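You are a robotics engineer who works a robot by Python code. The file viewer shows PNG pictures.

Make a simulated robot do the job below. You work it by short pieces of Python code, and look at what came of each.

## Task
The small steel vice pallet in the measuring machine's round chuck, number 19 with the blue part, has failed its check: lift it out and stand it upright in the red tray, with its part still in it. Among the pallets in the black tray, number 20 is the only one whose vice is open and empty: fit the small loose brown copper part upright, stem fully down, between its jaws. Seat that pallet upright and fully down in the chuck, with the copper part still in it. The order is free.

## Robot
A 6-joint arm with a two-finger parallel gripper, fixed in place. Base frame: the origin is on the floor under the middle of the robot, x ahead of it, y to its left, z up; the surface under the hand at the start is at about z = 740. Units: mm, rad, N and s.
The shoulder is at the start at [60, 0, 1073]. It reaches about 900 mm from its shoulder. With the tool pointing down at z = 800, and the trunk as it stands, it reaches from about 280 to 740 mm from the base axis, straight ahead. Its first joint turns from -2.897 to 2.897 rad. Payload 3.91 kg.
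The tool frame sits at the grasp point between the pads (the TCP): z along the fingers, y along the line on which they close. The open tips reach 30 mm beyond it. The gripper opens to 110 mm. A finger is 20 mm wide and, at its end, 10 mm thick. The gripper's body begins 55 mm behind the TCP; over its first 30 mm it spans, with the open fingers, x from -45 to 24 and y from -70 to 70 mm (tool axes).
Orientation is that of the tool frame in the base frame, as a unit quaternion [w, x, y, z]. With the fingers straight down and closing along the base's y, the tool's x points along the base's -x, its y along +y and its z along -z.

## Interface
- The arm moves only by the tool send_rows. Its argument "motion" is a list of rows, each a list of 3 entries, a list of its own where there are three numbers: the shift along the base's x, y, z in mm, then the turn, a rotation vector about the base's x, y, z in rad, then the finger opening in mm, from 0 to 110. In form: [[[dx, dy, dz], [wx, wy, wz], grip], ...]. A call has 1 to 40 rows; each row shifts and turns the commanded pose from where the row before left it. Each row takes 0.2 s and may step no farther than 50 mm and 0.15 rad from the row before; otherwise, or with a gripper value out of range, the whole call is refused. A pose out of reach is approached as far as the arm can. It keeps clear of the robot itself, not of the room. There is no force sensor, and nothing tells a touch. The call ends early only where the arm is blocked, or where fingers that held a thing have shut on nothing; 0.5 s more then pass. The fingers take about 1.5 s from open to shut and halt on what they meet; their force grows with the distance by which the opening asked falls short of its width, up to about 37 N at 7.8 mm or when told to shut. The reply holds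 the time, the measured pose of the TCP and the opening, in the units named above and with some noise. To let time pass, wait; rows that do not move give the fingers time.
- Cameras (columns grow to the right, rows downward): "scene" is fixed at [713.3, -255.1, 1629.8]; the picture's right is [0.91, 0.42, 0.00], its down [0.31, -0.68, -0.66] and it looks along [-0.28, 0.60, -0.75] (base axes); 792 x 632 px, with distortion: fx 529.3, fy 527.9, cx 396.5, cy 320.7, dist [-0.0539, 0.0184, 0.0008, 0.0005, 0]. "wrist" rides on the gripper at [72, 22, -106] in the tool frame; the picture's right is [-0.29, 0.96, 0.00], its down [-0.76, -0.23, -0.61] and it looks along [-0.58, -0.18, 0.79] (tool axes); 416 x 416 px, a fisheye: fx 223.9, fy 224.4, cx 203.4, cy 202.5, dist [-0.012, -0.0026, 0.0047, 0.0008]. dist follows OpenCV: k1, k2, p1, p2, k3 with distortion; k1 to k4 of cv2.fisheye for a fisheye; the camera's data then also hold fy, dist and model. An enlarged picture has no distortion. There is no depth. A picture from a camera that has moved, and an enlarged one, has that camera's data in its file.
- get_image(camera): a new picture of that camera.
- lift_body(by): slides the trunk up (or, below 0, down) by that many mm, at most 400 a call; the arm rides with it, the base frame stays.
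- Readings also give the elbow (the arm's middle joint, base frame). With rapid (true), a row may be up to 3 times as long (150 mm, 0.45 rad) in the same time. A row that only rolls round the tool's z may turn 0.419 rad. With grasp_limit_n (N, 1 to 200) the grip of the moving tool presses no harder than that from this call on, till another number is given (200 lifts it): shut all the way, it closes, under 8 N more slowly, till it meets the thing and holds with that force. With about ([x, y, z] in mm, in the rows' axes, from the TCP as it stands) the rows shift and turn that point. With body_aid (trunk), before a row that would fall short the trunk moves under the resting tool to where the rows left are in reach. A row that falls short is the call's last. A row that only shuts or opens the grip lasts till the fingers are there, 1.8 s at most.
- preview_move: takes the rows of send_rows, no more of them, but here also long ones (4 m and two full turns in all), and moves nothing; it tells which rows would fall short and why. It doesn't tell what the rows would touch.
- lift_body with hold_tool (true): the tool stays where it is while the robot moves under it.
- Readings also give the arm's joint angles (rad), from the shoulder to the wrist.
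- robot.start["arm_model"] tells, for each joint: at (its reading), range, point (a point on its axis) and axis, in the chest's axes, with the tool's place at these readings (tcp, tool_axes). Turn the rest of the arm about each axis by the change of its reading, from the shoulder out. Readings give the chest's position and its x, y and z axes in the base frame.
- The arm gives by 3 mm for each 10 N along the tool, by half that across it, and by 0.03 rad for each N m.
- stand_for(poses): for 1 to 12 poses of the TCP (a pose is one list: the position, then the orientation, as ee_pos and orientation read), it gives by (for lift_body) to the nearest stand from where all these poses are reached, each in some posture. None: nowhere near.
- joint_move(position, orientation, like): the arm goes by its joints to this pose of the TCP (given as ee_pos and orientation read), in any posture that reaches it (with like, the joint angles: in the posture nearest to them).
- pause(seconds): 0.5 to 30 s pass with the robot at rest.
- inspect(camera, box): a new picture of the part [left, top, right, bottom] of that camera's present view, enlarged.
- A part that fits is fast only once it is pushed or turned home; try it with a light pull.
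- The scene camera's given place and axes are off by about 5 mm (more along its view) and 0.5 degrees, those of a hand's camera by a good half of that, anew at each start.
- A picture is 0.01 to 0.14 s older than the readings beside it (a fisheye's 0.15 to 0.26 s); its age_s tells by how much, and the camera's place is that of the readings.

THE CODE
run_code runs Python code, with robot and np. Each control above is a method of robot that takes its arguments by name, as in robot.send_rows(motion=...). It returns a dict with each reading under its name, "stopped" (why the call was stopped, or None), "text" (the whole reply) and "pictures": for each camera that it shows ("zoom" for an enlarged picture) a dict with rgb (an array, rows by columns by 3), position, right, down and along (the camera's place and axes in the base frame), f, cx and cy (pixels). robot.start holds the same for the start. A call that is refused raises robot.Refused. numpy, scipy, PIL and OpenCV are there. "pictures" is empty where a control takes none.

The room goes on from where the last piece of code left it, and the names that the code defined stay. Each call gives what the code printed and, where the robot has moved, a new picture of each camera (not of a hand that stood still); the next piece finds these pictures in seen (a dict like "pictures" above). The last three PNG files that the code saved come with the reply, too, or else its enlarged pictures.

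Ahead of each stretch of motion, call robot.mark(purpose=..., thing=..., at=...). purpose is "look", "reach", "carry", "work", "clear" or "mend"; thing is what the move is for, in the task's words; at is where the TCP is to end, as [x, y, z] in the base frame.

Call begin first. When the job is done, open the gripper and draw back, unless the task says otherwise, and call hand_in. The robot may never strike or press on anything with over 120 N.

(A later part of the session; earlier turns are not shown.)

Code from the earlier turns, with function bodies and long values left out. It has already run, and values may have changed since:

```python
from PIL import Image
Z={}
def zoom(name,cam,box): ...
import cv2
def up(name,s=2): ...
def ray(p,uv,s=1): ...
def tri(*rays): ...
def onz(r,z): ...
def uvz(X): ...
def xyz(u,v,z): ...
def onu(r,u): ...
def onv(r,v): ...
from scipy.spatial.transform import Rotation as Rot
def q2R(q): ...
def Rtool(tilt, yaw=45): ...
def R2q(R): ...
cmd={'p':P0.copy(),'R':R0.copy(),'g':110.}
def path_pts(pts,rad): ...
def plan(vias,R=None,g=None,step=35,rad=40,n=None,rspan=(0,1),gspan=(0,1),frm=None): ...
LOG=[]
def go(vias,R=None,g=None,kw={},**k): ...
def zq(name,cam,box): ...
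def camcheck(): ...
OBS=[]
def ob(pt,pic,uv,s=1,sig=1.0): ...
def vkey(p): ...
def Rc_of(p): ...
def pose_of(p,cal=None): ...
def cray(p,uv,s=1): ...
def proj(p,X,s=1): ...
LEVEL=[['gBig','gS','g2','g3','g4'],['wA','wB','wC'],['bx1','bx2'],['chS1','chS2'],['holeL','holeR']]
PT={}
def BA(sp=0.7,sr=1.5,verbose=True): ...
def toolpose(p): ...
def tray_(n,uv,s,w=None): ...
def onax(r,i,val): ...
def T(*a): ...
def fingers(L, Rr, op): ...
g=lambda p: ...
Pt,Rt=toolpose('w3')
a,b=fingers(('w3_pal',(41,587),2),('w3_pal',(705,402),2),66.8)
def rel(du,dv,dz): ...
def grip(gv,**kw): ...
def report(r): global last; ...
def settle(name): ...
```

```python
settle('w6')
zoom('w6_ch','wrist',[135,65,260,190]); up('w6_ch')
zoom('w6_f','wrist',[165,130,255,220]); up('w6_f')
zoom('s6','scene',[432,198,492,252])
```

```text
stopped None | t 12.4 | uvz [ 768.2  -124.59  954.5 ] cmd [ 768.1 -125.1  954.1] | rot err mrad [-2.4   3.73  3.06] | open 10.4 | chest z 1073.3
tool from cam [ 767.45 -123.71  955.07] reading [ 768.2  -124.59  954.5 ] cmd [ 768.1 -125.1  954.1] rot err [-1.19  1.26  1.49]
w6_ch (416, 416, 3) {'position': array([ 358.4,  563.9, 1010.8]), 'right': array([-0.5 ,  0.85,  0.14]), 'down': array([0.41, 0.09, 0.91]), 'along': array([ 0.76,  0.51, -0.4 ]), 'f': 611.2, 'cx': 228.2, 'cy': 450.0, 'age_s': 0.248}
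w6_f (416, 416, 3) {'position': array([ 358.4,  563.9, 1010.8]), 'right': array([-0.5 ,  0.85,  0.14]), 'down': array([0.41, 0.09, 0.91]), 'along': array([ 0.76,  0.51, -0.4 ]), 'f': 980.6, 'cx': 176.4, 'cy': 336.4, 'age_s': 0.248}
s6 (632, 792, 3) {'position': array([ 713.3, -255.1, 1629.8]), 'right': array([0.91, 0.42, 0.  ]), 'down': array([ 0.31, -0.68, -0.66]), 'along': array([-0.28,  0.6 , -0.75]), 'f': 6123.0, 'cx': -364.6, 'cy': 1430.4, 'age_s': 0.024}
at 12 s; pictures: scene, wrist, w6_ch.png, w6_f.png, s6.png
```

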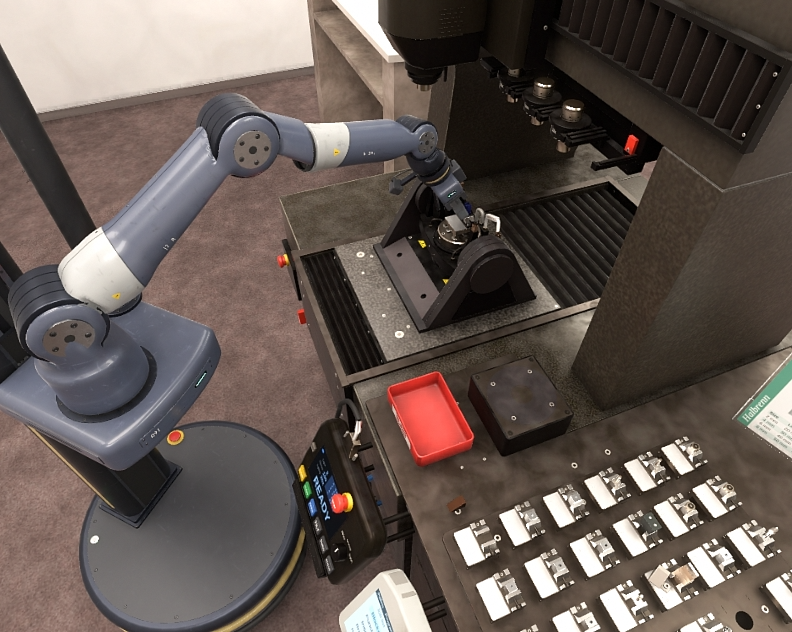

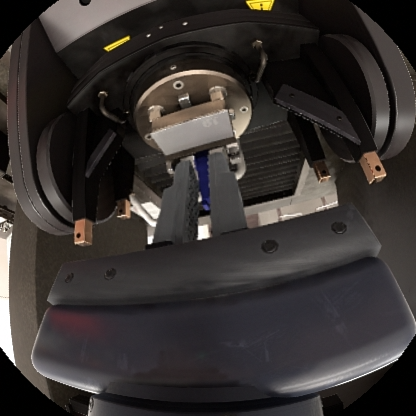

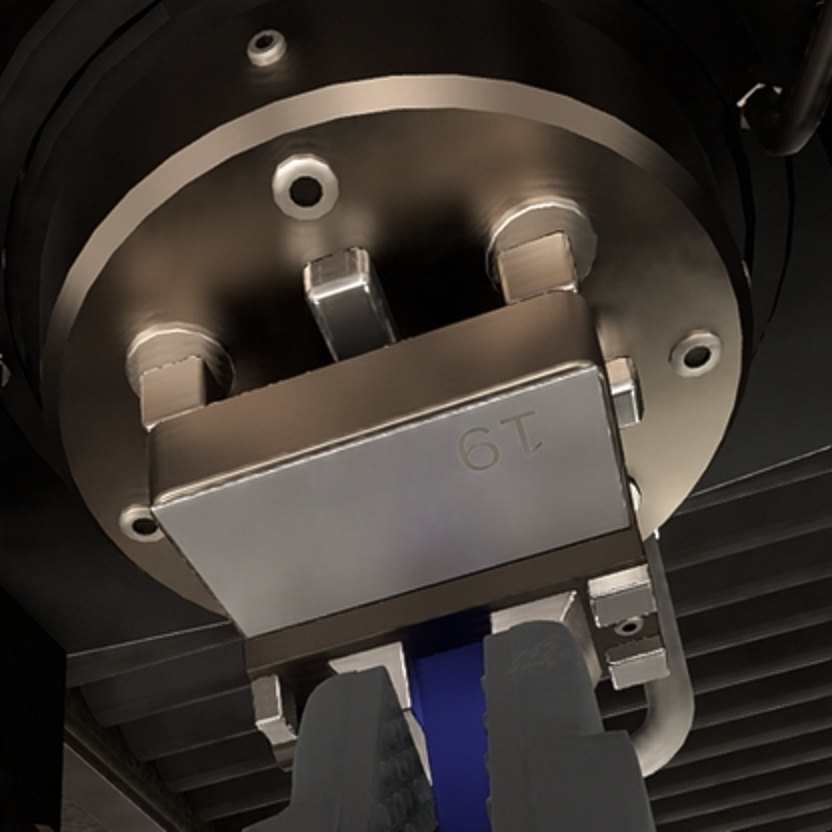

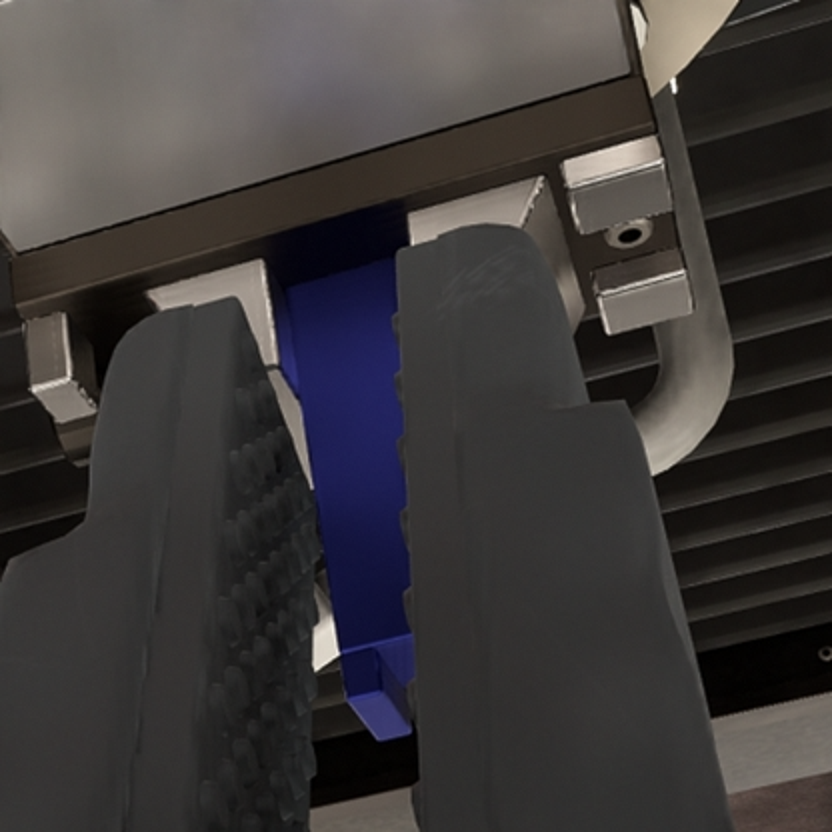

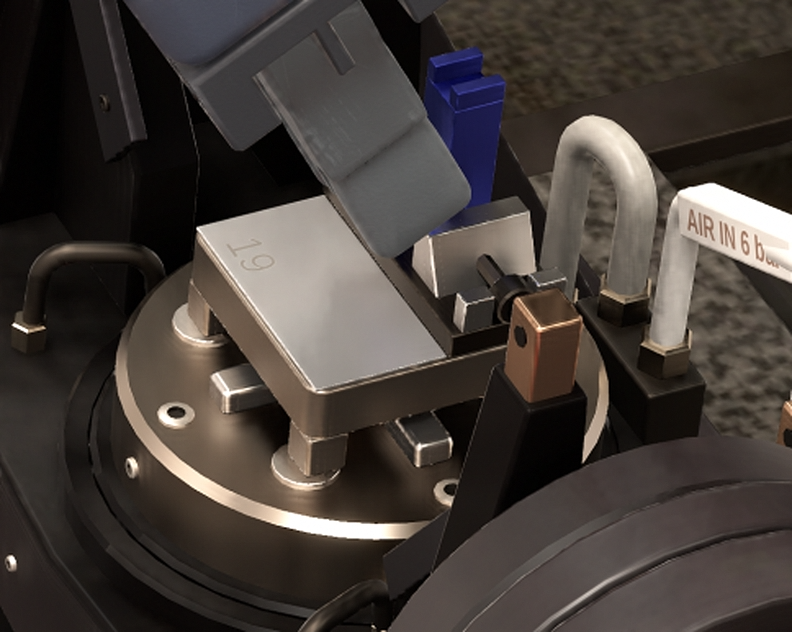

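```python
def crop(name,box,s,out,src_s=2,gam=1.0):
    a=Z[name]['rgb']; a=(255*(a/255.)**gam).astype(np.uint8)
    im=Image.fromarray(a); b=[x/src_s for x in box]
    im=im.resize((int((box[2]-box[0])*s),int((box[3]-box[1])*s)),Image.BICUBIC,box=b); im.save(out+'.png')
crop('w4_pal',(440,130,760,450),2.6,'a',gam=.6)
crop('w4_pal',(0,380,320,700),2.6,'b',gam=.6)
crop('s4',(300,300,560,540),3.2,'c',src_s=1,gam=.6)
for nm,pic,uv in [('R w4','w4_pal',(604,322)),('R w3','w3_pal',(705,402)),('L w3','w3_pal',(41,587)),('R w5','w5_pal',(483,354)),('L w5','w5_pal',(251,419)),('R w6','w6_f',(396,251)),('L w6','w6_f',(237,296))]:
    print(nm,onax(tray_(pic,uv,2),0,10.2))
Pt,Rt=toolpose('w4')
for nm,uv in dict(q1=(598,342),q2=(95,483),q3=(192,589),q4=(620,480),vL=(191,593),vR=(628,481)).items():
    X=onz(cray('w4_pal',uv,2),909.3); print(nm,uvz(X),Rt.T@(X-Pt))
```

```text
R w4 [10.2  27.57 27.46]
R w3 [10.2  33.64 27.27]
L w3 [ 10.2  -33.53  26.9 ]
R w5 [10.2  13.75 27.82]
L w5 [ 10.2  -14.22  27.6 ]
R w6 [10.2   5.8  27.58]
L w6 [10.2  -6.24 27.4 ]
q1 [ 753.26 -149.68  909.3 ] [18.15 25.47  6.31]
q2 [753.7  -97.88 909.3 ] [ 17.73 -26.33   6.43]
q3 [780.57 -97.19 909.3 ] [ -5.59 -27.04  19.79]
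q4 [ 780.6  -149.61  909.3 ] [-5.58 25.39 19.9 ]
vL [781.5  -96.67 909.3 ] [ -6.4  -27.56  20.24]
vR [ 781.31 -150.48  909.3 ] [-6.2  26.25 20.25]
at 12 s; pictures: a.png, b.png, c.png
```

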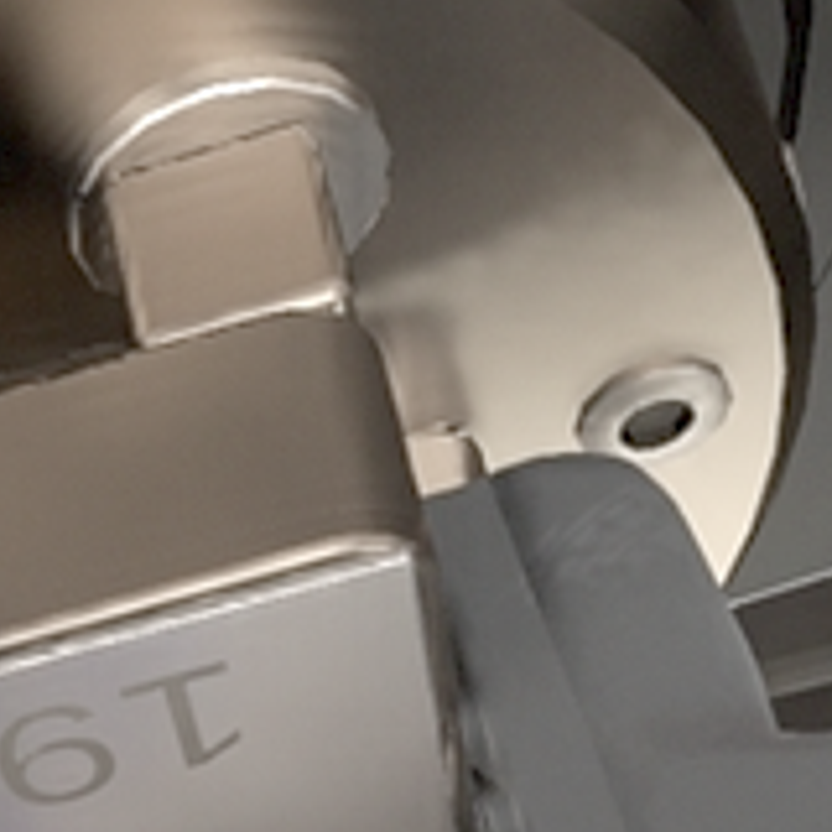

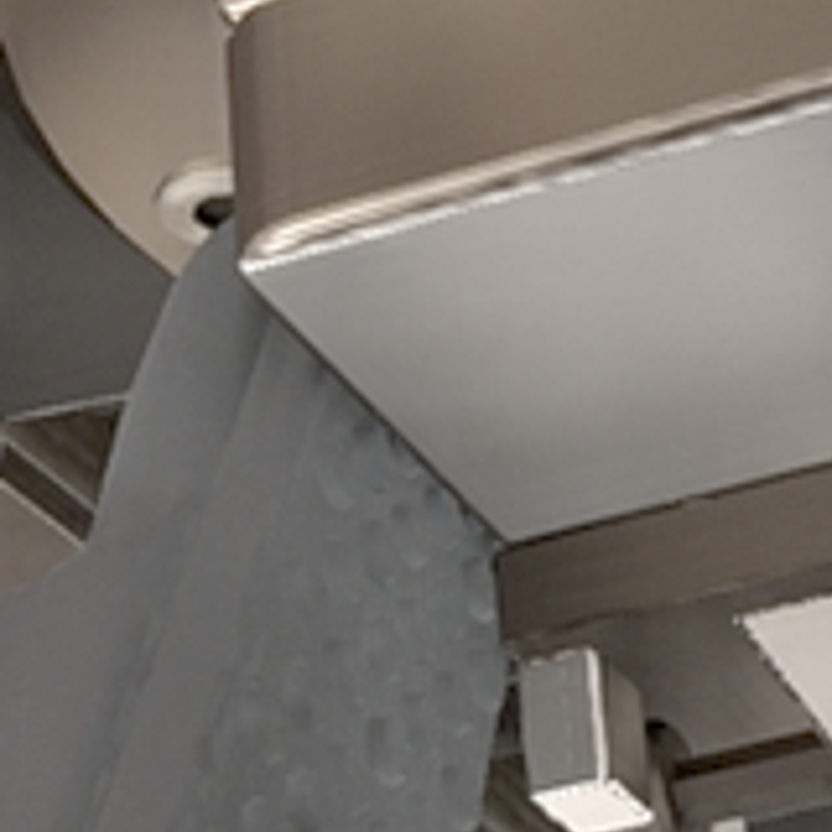

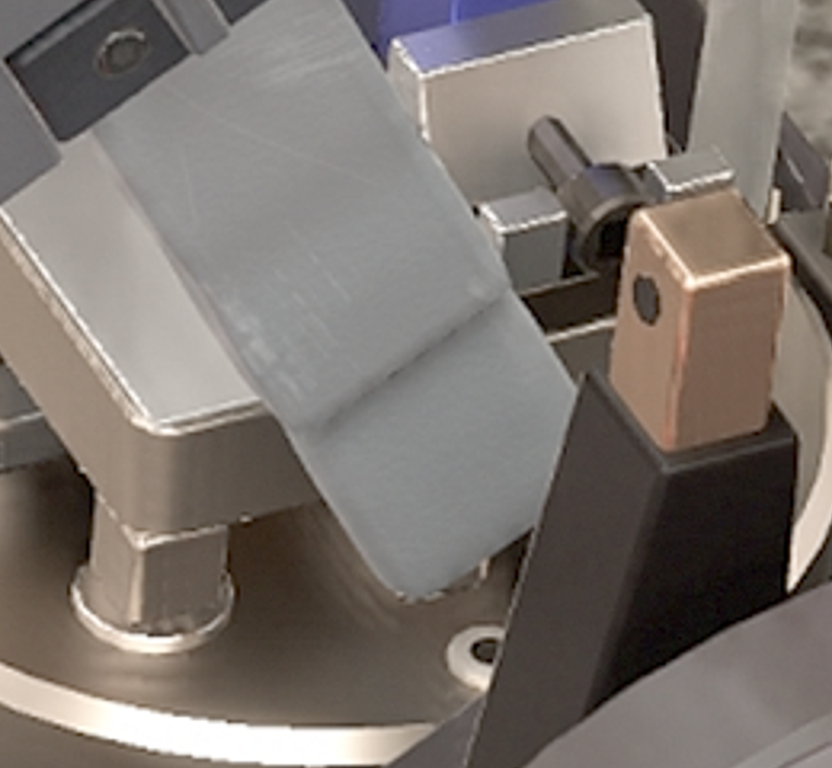

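```python
for k,uv in dict(chS1=(272,157.5),chS3=(692,294)).items(): ob(k,'w4_pal',uv,2,2)
for k,uv in dict(chS1=(306,191),chS2=(144,526),chS3=(696.5,356),chSide=(265,42)).items(): ob(k,'w6_ch',uv,2,2)
print('lug',T(('w3_pal',(290,314),2),('chuck2',(226,397))),T(('w3_pal',(357,295),2),('chuck2',(212,378))))
print('foot',T(('w3_pal',(77,380),2),('chuck2',(297,474))))
zoom('slot','scene',[705,575,792,632])
up('w4_base');up('w4_R')
```

```text
lug (array([ 748.8 , -120.07,  893.1 ]), [0.41, 0.41]) (array([ 748.86, -126.39,  893.01]), [0.55, 0.55])
foot (array([752.99, -97.56, 890.13]), [0.13, 0.13])
slot (632, 792, 3) {'position': array([ 713.3, -255.1, 1629.8]), 'right': array([0.91, 0.42, 0.  ]), 'down': array([ 0.31, -0.68, -0.66]), 'along': array([-0.28,  0.6 , -0.75]), 'f': 4518.7, 'cx': -2697.9, 'cy': -2174.8, 'age_s': 0.024}
at 12 s; pictures: slot.png, w4_base.png, w4_R.png
```

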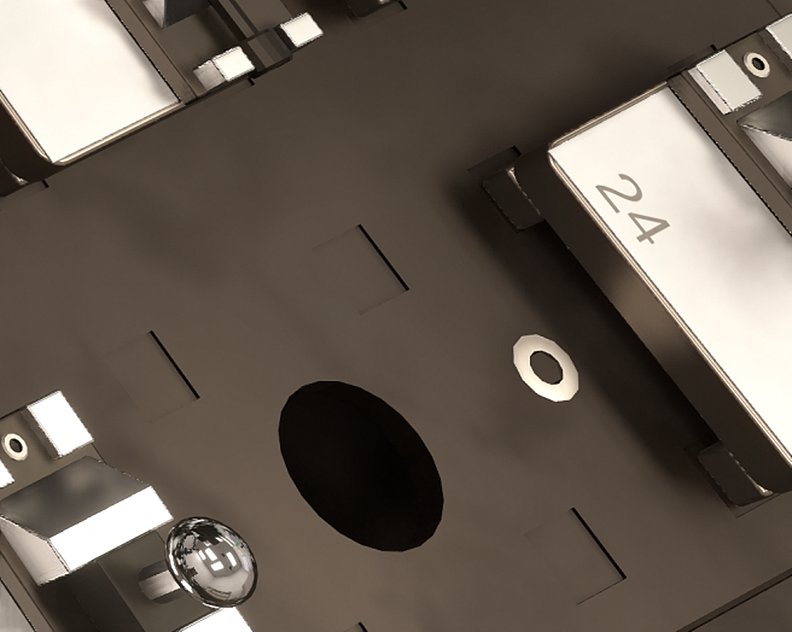

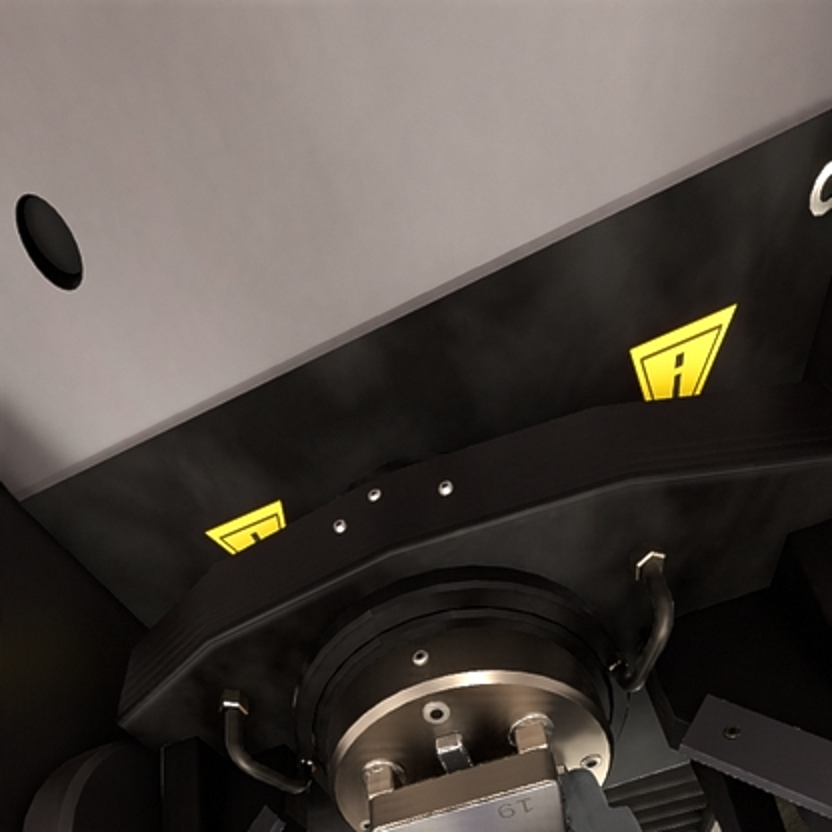

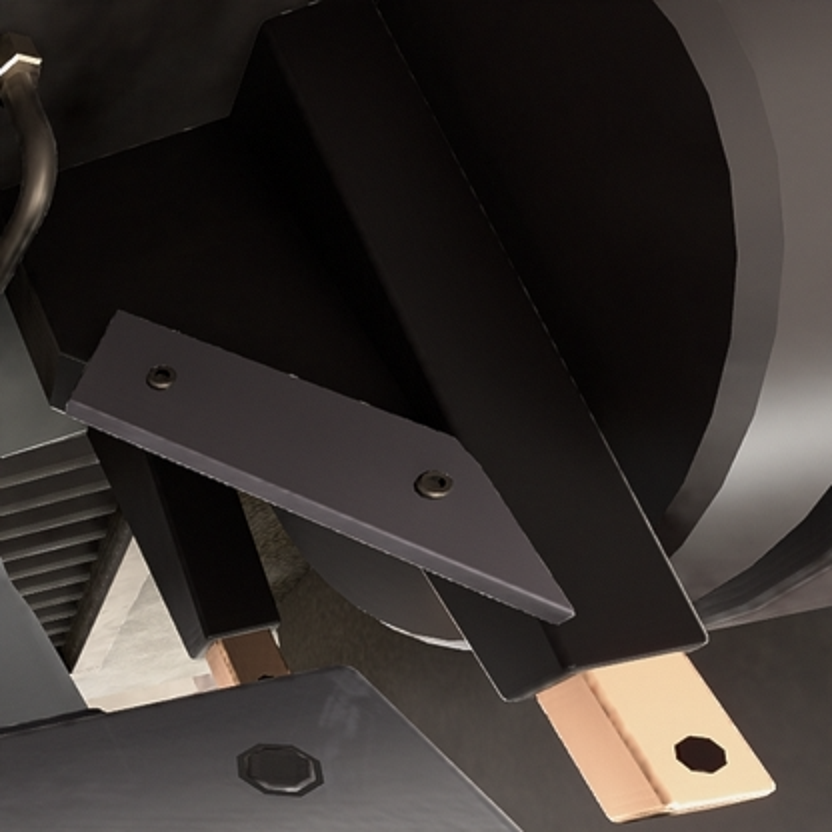

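```python
for k,uv in dict(holeR=(49.5,242),f1=(446,488.5),f2=(374.5,495.5),f3=(339.5,526.5)).items(): ob(k,'w4_base',uv,2,1.5)
for k,uv in dict(lp1=(162,377),lp2=(434.5,484),postLhole=(700.5,754)).items(): ob(k,'w4_R',uv,2,1.5)
robot.mark(purpose='mend',thing='pallet 19, which slipped from the fingers',at=xyz(773,-124.4,922).tolist())
grip(63)
go([xyz(773.2,-124.4,921.2)],n=5)
grip(0)
settle('w7')
zoom('w7_pal','wrist',[140,100,275,235]); up('w7_pal')
go([rel(0,0,6)],n=3)
settle('w8')
zoom('w8_pal','wrist',[140,100,275,235]); up('w8_pal')
zoom('s8','scene',[432,198,492,252])
```

```text
stopped None | t 13.4 | uvz [ 768.06 -124.45  954.1 ] cmd [ 768.1 -125.1  954.1] | rot err mrad [-2.51 -1.06  2.24] | open 62.8 | chest z 1073.3
stopped None | t 14.7 | uvz [ 772.37 -123.25  923.1 ] cmd [ 773.2 -124.4  921.2] | rot err mrad [-2.51 -1.06  2.24] | open 63.0 | chest z 1073.4
stopped None | t 15.8 | uvz [ 772.23 -123.67  923.  ] cmd [ 773.2 -124.4  921.2] | rot err mrad [-0.35  2.48  5.52] | open 53.7 | chest z 1073.4
stopped None | t 16.3 | uvz [ 772.09 -123.53  923.  ] cmd [ 773.2 -124.4  921.2] | rot err mrad [-0.35  2.48  5.52] | open 53.7 | chest z 1073.4
tool from cam [ 770.66 -123.36  923.7 ] reading [ 772.09 -123.53  923.  ] cmd [ 773.2 -124.4  921.2] rot err [2.57 1.34 2.14]
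w7_pal (416, 416, 3) {'position': array([361.1, 565.7, 979.5]), 'right': array([-0.5 ,  0.85,  0.15]), 'down': array([0.41, 0.09, 0.91]), 'along': array([ 0.76,  0.52, -0.4 ]), 'f': 616.5, 'cx': 194.1, 'cy': 319.3, 'age_s': 0.229}
stopped None | t 17.2 | uvz [ 771.38 -122.4   927.6 ] cmd [ 773.2 -124.4  927.2] | rot err mrad [ 0.02 -2.11  2.92] | open 53.7 | chest z 1073.8
stopped None | t 17.7 | uvz [ 771.52 -122.54  927.6 ] cmd [ 773.2 -124.4  927.2] | rot err mrad [ 0.02 -2.11  2.92] | open 53.7 | chest z 1073.8
tool from cam [ 771.42 -123.1   928.17] reading [ 771.52 -122.54  927.6 ] cmd [ 773.2 -124.4  927.2] rot err [ 2.03 -0.76  3.8 ]
w8_pal (416, 416, 3) {'position': array([362. , 566. , 984.2]), 'right': array([-0.5 ,  0.85,  0.15]), 'down': array([0.41, 0.09, 0.91]), 'along': array([ 0.76,  0.52, -0.4 ]), 'f': 616.5, 'cx': 194.1, 'cy': 319.3, 'age_s': 0.234}
s8 (632, 792, 3) {'position': array([ 713.3, -255.1, 1629.8]), 'right': array([0.91, 0.42, 0.  ]), 'down': array([ 0.31, -0.68, -0.66]), 'along': array([-0.28,  0.6 , -0.75]), 'f': 6123.0, 'cx': -364.6, 'cy': 1430.4, 'age_s': 0.043}
at 18 s; pictures: scene, wrist, w7_pal.png, w8_pal.png, s8.png
```

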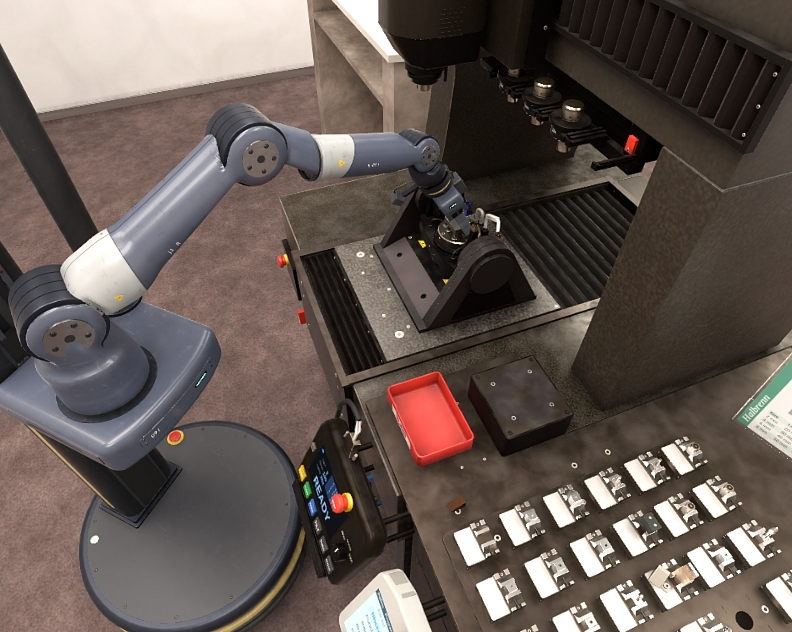

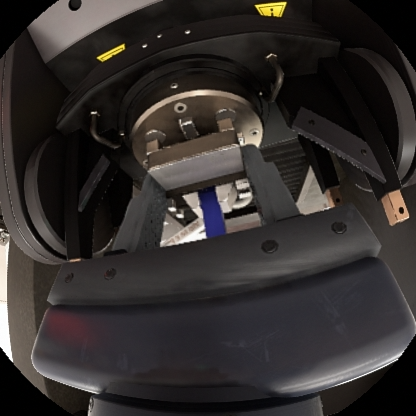

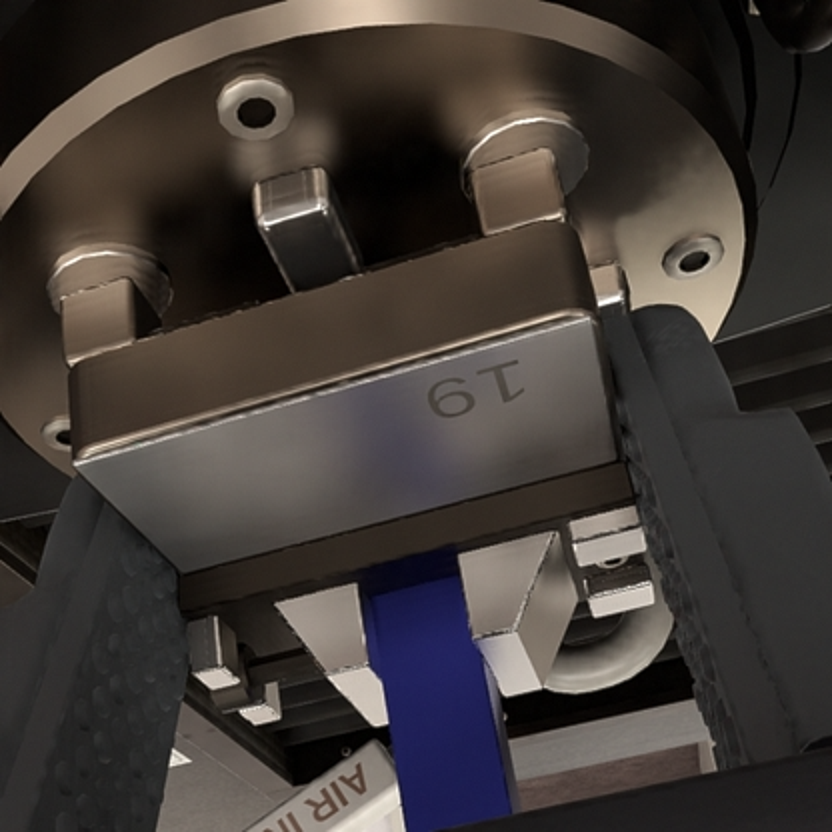

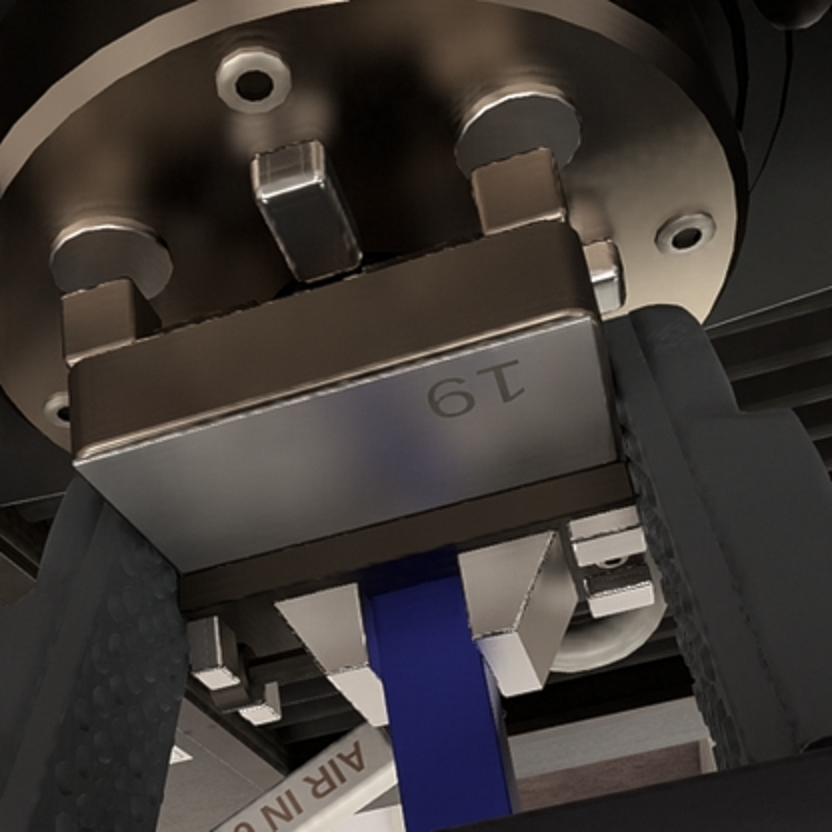

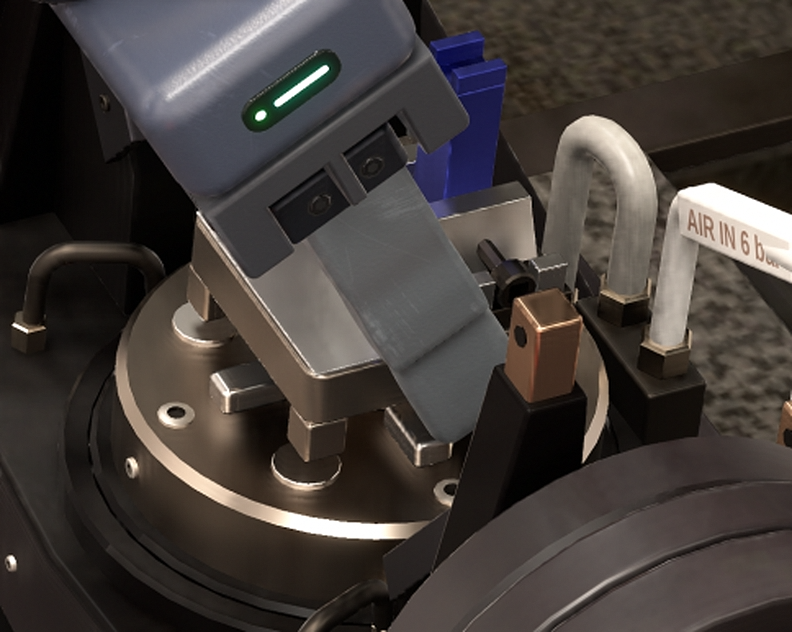

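```python
robot.mark(purpose='carry',thing='pallet 19 with the blue part, to the red tray',at=xyz(550,240,790).tolist())
go([rel(0,0,10)],n=4)
settle('w9')
zoom('w9_pal','wrist',[140,100,275,235]); up('w9_pal')
zoom('w9_ch','wrist',[140,70,260,190]); up('w9_ch')
zoom('s9','scene',[432,198,492,252])
```

```text
stopped None | t 18.8 | uvz [ 772.58 -122.75  939.  ] cmd [ 773.2 -124.4  937.2] | rot err mrad [ 0.02 -2.11  2.92] | open 53.7 | chest z 1073.8
stopped None | t 19.3 | uvz [ 772.51 -122.68  939.2 ] cmd [ 773.2 -124.4  937.2] | rot err mrad [ 0.02 -2.11  2.92] | open 53.7 | chest z 1073.8
tool from cam [ 772.09 -123.19  938.27] reading [ 772.51 -122.68  939.2 ] cmd [ 773.2 -124.4  937.2] rot err [ 1.78 -1.73  1.65]
w9_pal (416, 416, 3) {'position': array([362.3, 566.8, 994.4]), 'right': array([-0.5 ,  0.85,  0.15]), 'down': array([0.41, 0.09, 0.91]), 'along': array([ 0.76,  0.51, -0.4 ]), 'f': 616.5, 'cx': 194.1, 'cy': 319.3, 'age_s': 0.24}
w9_ch (416, 416, 3) {'position': array([362.3, 566.8, 994.4]), 'right': array([-0.5 ,  0.85,  0.15]), 'down': array([0.41, 0.09, 0.91]), 'along': array([ 0.76,  0.51, -0.4 ]), 'f': 648.4, 'cx': 220.0, 'cy': 452.1, 'age_s': 0.24}
s9 (632, 792, 3) {'position': array([ 713.3, -255.1, 1629.8]), 'right': array([0.91, 0.42, 0.  ]), 'down': array([ 0.31, -0.68, -0.66]), 'along': array([-0.28,  0.6 , -0.75]), 'f': 6123.0, 'cx': -364.6, 'cy': 1430.4, 'age_s': 0.048}
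at 19 s; pictures: scene, wrist, w9_pal.png, w9_ch.png, s9.png
```

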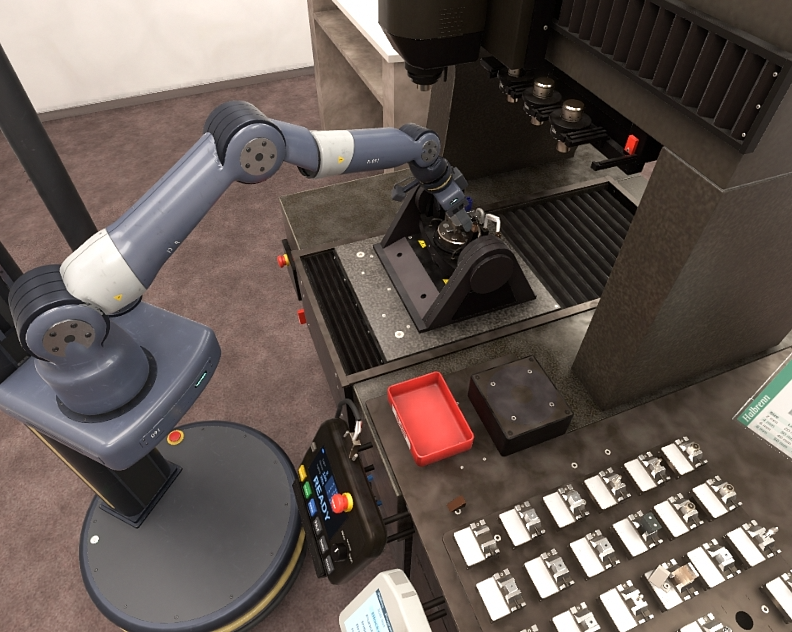

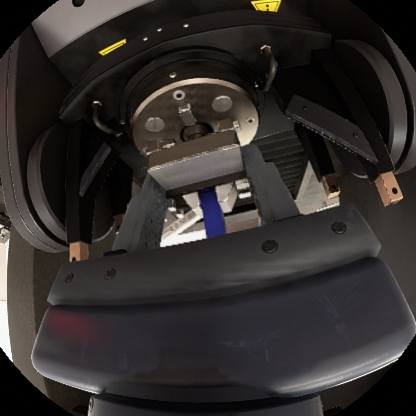

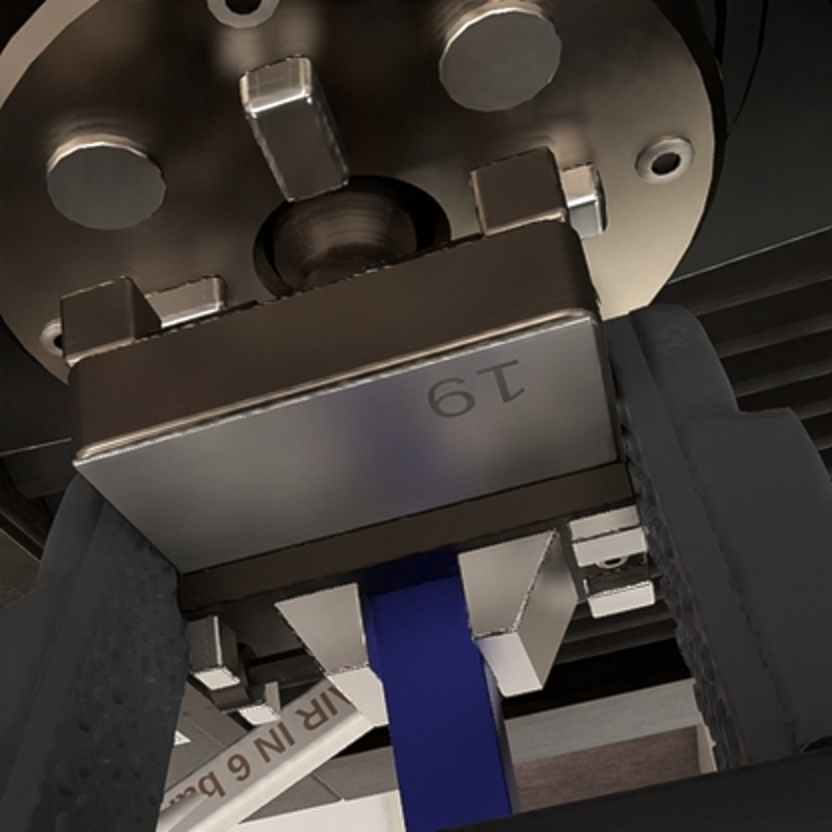

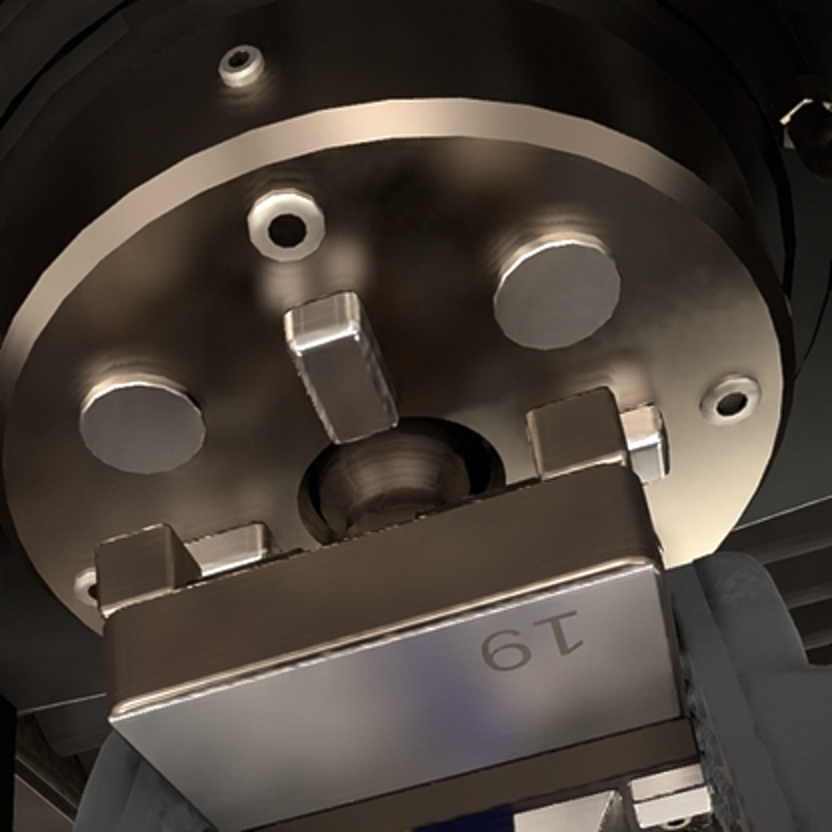

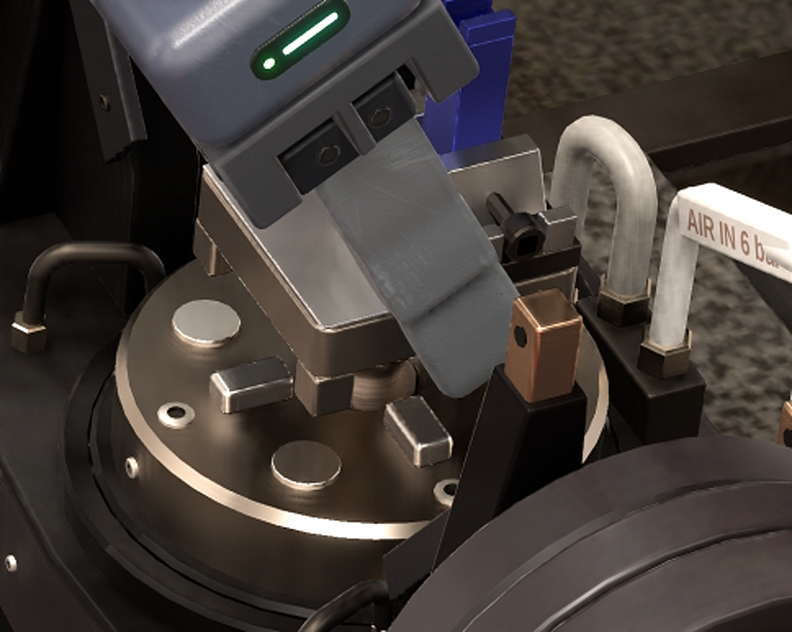

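```python
from scipy import ndimage as ndi
def fproj(p,X):
    o,Rc=pose_of(p); c=(np.asarray(X)-o)@Rc
    K=np.array([[p['f'],0,p['cx']],[0,p['fy'],p['cy']],[0,0,1.]])
    if p['model']=='fisheye': return cv2.fisheye.projectPoints(c.reshape(1,-1,3),np.zeros(3),np.zeros(3),K,p['dist'])[0].reshape(-1,2).squeeze()
    return cv2.projectPoints(c.reshape(-1,3),np.zeros(3),np.zeros(3),K,p['dist'])[0].reshape(-1,2).squeeze()
def hole(p,uv,rpx,search):
    G=cv2.GaussianBlur(cv2.cvtColor(p['rgb'],cv2.COLOR_RGB2GRAY).astype(np.float32),(0,0),0.8)
    w=int(search+2.5*rpx); x0=max(0,int(uv[0])-w); y0=max(0,int(uv[1])-w); g_=G[y0:int(uv[1])+w,x0:int(uv[0])+w]
    c=[]
    for th in np.linspace(g_.min()+4,np.percentile(g_,99.5),40):
        L,n=ndi.label(g_<th)
        for i,sl in enumerate(ndi.find_objects(L)):
            if sl[0].start==0 or sl[1].start==0 or sl[0].stop==g_.shape[0] or sl[1].stop==g_.shape[1]: continue
            ys,xs=np.nonzero(L[sl]==i+1)
            if len(xs)<0.25*np.pi*rpx**2 or len(xs)>2.0*np.pi*rpx**2: continue
            ev=np.linalg.eigvalsh(np.cov(xs,ys)); fill=len(xs)/(4*np.pi*np.sqrt(max(ev[0]*ev[1],1e-9)))
            m=np.array([xs.mean()+sl[1].start+x0,ys.mean()+sl[0].start+y0])
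            if fill>0.93 and np.linalg.norm(m-uv)<search: c.append(m)
    if len(c)<2: return None
    c=np.array(c); m=np.median(c,0); c=c[np.linalg.norm(c-m,axis=1)<rpx]
    return c.mean(0) if len(c)>1 else None
RAD=dict(chS1=1.6,chS2=1.6,chS3=1.6,chSide=.95,f1=.9,f2=.9,f3=.9,postLhole=2,postRhole=2,bsL=2.2,wBig=2.7,screw=1.0,wA=1.2,wB=1.2,wC=2.2,bx1=1.8,bx2=1.8)
def auto(w,names,show=True,search=3.0):
    tiles=[]
    for k in names:
        c=fproj(Z[w],PT[k]); 
        if not(6<c[0]<410 and 6<c[1]<410) or np.hypot(c[0]-203,c[1]-203)>215: print(k,'out'); continue
        x0=int(np.clip(c[0]-30,0,356)); y0=int(np.clip(c[1]-30,0,356))
        nm=w+'_'+k; p=zq(nm,'wrist',[x0,y0,x0+60,y0+60]); uv=proj(p,PT[k])
        o,Rc=pose_of(p); sc=p['f']/((PT[k]-o)@Rc[:,2])
        m=hole(p,uv,RAD[k]*sc,search*sc)
        im=p['rgb'].copy()
        if m is not None: ob(k,nm,tuple(m),1,0.8); cv2.circle(im,(int(round(m[0])),int(round(m[1]))),1,(0,255,0),-1)
        print(k,None if m is None else (m-uv)/sc,end='; ')
        im=cv2.copyMakeBorder(im,80,80,80,80,cv2.BORDER_CONSTANT); a,b=np.clip(uv,0,415).astype(int); tiles.append(im[b:b+160,a:a+160])
    print()
    if show and tiles: Image.fromarray(np.hstack(tiles)).save('auto.png')
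auto('w9',['chS1','chS3','chSide','f1','f2','f3','postLhole'])
for k,uv in dict(chS1=(257,113),chS3=(694,260.5)).items(): ob(k,'w7_pal',uv,2,2)
BA()
for k in ['q1','q2','q3','q4','qscrew','chS1','chS2','chS3','wA']: print(k,uvz(PT[k]))
Q7=dict(q1=(590,318),q2=(76,463),q3=(180,573),q4=(617,461))
zt=np.mean([PT[k][2] for k in Q7]); Qc=np.mean([PT[k] for k in Q7],0)
X7=np.array([onz(cray('w7_pal',uv,2),zt) for uv in Q7.values()]); print(uvz(X7),uvz(X7.mean(0)-Qc))
P7,R7=toolpose('w7');P9,R9=toolpose('w9'); XT=(X7-P7)@R7; X9=XT@R9.T+P9; print(uvz(X9),uvz(X9.mean(0)-Qc),uvz(P7),uvz(P9))
for uv in [(299,505),(504,478),(410,416),(318,540)]: print('bore',uvz(onz(cray('w9_ch',uv,2),PT['chS1'][2]-.5)))
for uv in [(320,495),(469,470)]: print('knob',uvz(onu(cray('w9_ch',uv,2),uvz(PT['chS2'])[0]+2)))
```

```text
chS1 [ 0.75 -0.03]; chS3 [ 0.32 -0.14]; chSide [ 0.61 -0.31]; f1 [ 0.43 -0.2 ]; f2 [ 0.63 -0.18]; f3 [ 0.66 -0.42]; postLhole [-0.65 -0.7 ]; 
rms 0.37491434257727163 scene [ 1.06  1.94 -5.86 -5.79  2.95  6.23] wrist [-0.85 -0.42  4.14 -0.02  4.26 -0.62]
 view [ 398.4  176.1 1226.5] [-0.16 -0.16  0.04 -0.81 -0.28  0.51]
 view [ 274.6  465.9 1069.4] [-0.21  1.01 -1.5   0.07  0.44  0.27]
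 view [354.2 556.6 988.6] [ 0.02 -0.09  0.34  0.15  0.99 -0.06]
 view [357.2 563.3 980.1] [ 0.53 -0.06 -0.13 -0.89  0.17 -0.27]
 view [ 358.4  563.9 1010.8] [-0.46 -0.29  0.33  0.11  0.25 -0.3 ]
 view [362.3 566.8 994.4] [-0.17 -0.53  0.12  0.95 -0.67  0.97]
 view [361.1 565.7 979.5] [ 0.42  0.34  0.36  0.24 -0.28 -0.09]
q1 [ 753.56 -149.42  909.4 ]
q2 [753.63 -98.22 909.4 ]
q3 [780.79 -97.58 909.52]
q4 [ 780.6  -149.63  909.35]
qscrew [ 792.81 -146.7   916.  ]
chS1 [ 740.87 -123.7   888.11]
chS2 [779.42 -84.61 888.07]
chS3 [ 779.68 -162.64  888.07]
wA [580.86 335.71 752.53]
[[ 755.02 -148.46  909.42]
 [ 755.35  -97.04  909.42]
 [ 782.1   -96.63  909.42]
 [ 782.2  -148.83  909.42]] [1.52 0.97 0.  ]
[[ 755.45 -148.22  923.85]
 [ 755.82  -96.79  923.87]
 [ 782.57  -96.4   923.81]
 [ 782.63 -148.6   923.79]] [ 1.97  1.21 14.41] [ 771.2  -123.28  924.11] [ 771.69 -123.06  938.51]
bore [ 775.78 -112.19  887.61]
bore [ 781.26 -135.8   887.61]
bore [ 767.53 -128.05  887.61]
bore [ 782.48 -112.19  887.61]
knob [ 781.42 -113.48  881.96]
knob [ 781.42 -131.94  884.83]
at 19 s; pictures: auto.png
```

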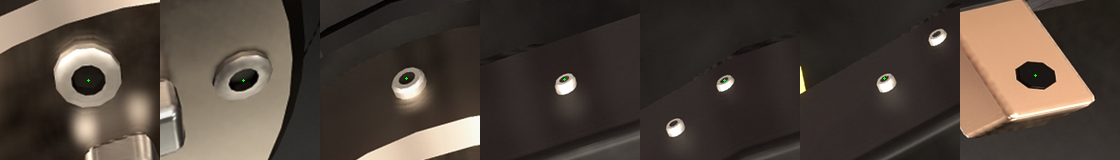

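```python
go([rel(-2.2,-1.2,1.5),rel(-2.4,-1.2,14)],n=5,rad=2)
settle('w10')
zoom('w10_pal','wrist',[140,100,275,235]); up('w10_pal')
zoom('w10_ch','wrist',[135,60,255,180]); up('w10_ch')
zoom('s10','scene',[432,198,492,252])
```

```text
stopped None | t 20.7 | uvz [ 770.39 -124.8   952.6 ] cmd [ 770.8 -125.6  951.2] | rot err mrad [ 0.02 -2.11  2.92] | open 53.7 | chest z 1073.8
stopped None | t 21.2 | uvz [ 770.46 -124.45  952.5 ] cmd [ 770.8 -125.6  951.2] | rot err mrad [ 0.02 -2.11  2.92] | open 53.7 | chest z 1073.8
tool from cam [ 768.98 -124.98  952.89] reading [ 770.46 -124.45  952.5 ] cmd [ 770.8 -125.6  951.2] rot err [ 1.22 -0.73  2.12]
w10_pal (416, 416, 3) {'position': array([ 358.8,  565.8, 1008.9]), 'right': array([-0.5 ,  0.85,  0.14]), 'down': array([0.41, 0.09, 0.91]), 'along': array([ 0.76,  0.51, -0.4 ]), 'f': 616.5, 'cx': 194.1, 'cy': 319.3, 'age_s': 0.23}
w10_ch (416, 416, 3) {'position': array([ 358.8,  565.8, 1008.9]), 'right': array([-0.5 ,  0.85,  0.14]), 'down': array([0.41, 0.09, 0.91]), 'along': array([ 0.76,  0.51, -0.4 ]), 'f': 619.1, 'cx': 237.6, 'cy': 478.2, 'age_s': 0.23}
s10 (632, 792, 3) {'position': array([ 713.3, -255.1, 1629.8]), 'right': array([0.91, 0.42, 0.  ]), 'down': array([ 0.31, -0.68, -0.66]), 'along': array([-0.28,  0.6 , -0.75]), 'f': 6123.0, 'cx': -364.6, 'cy': 1430.4, 'age_s': 0.038}
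at 21 s; pictures: scene, wrist, w10_pal.png, w10_ch.png, s10.png
```

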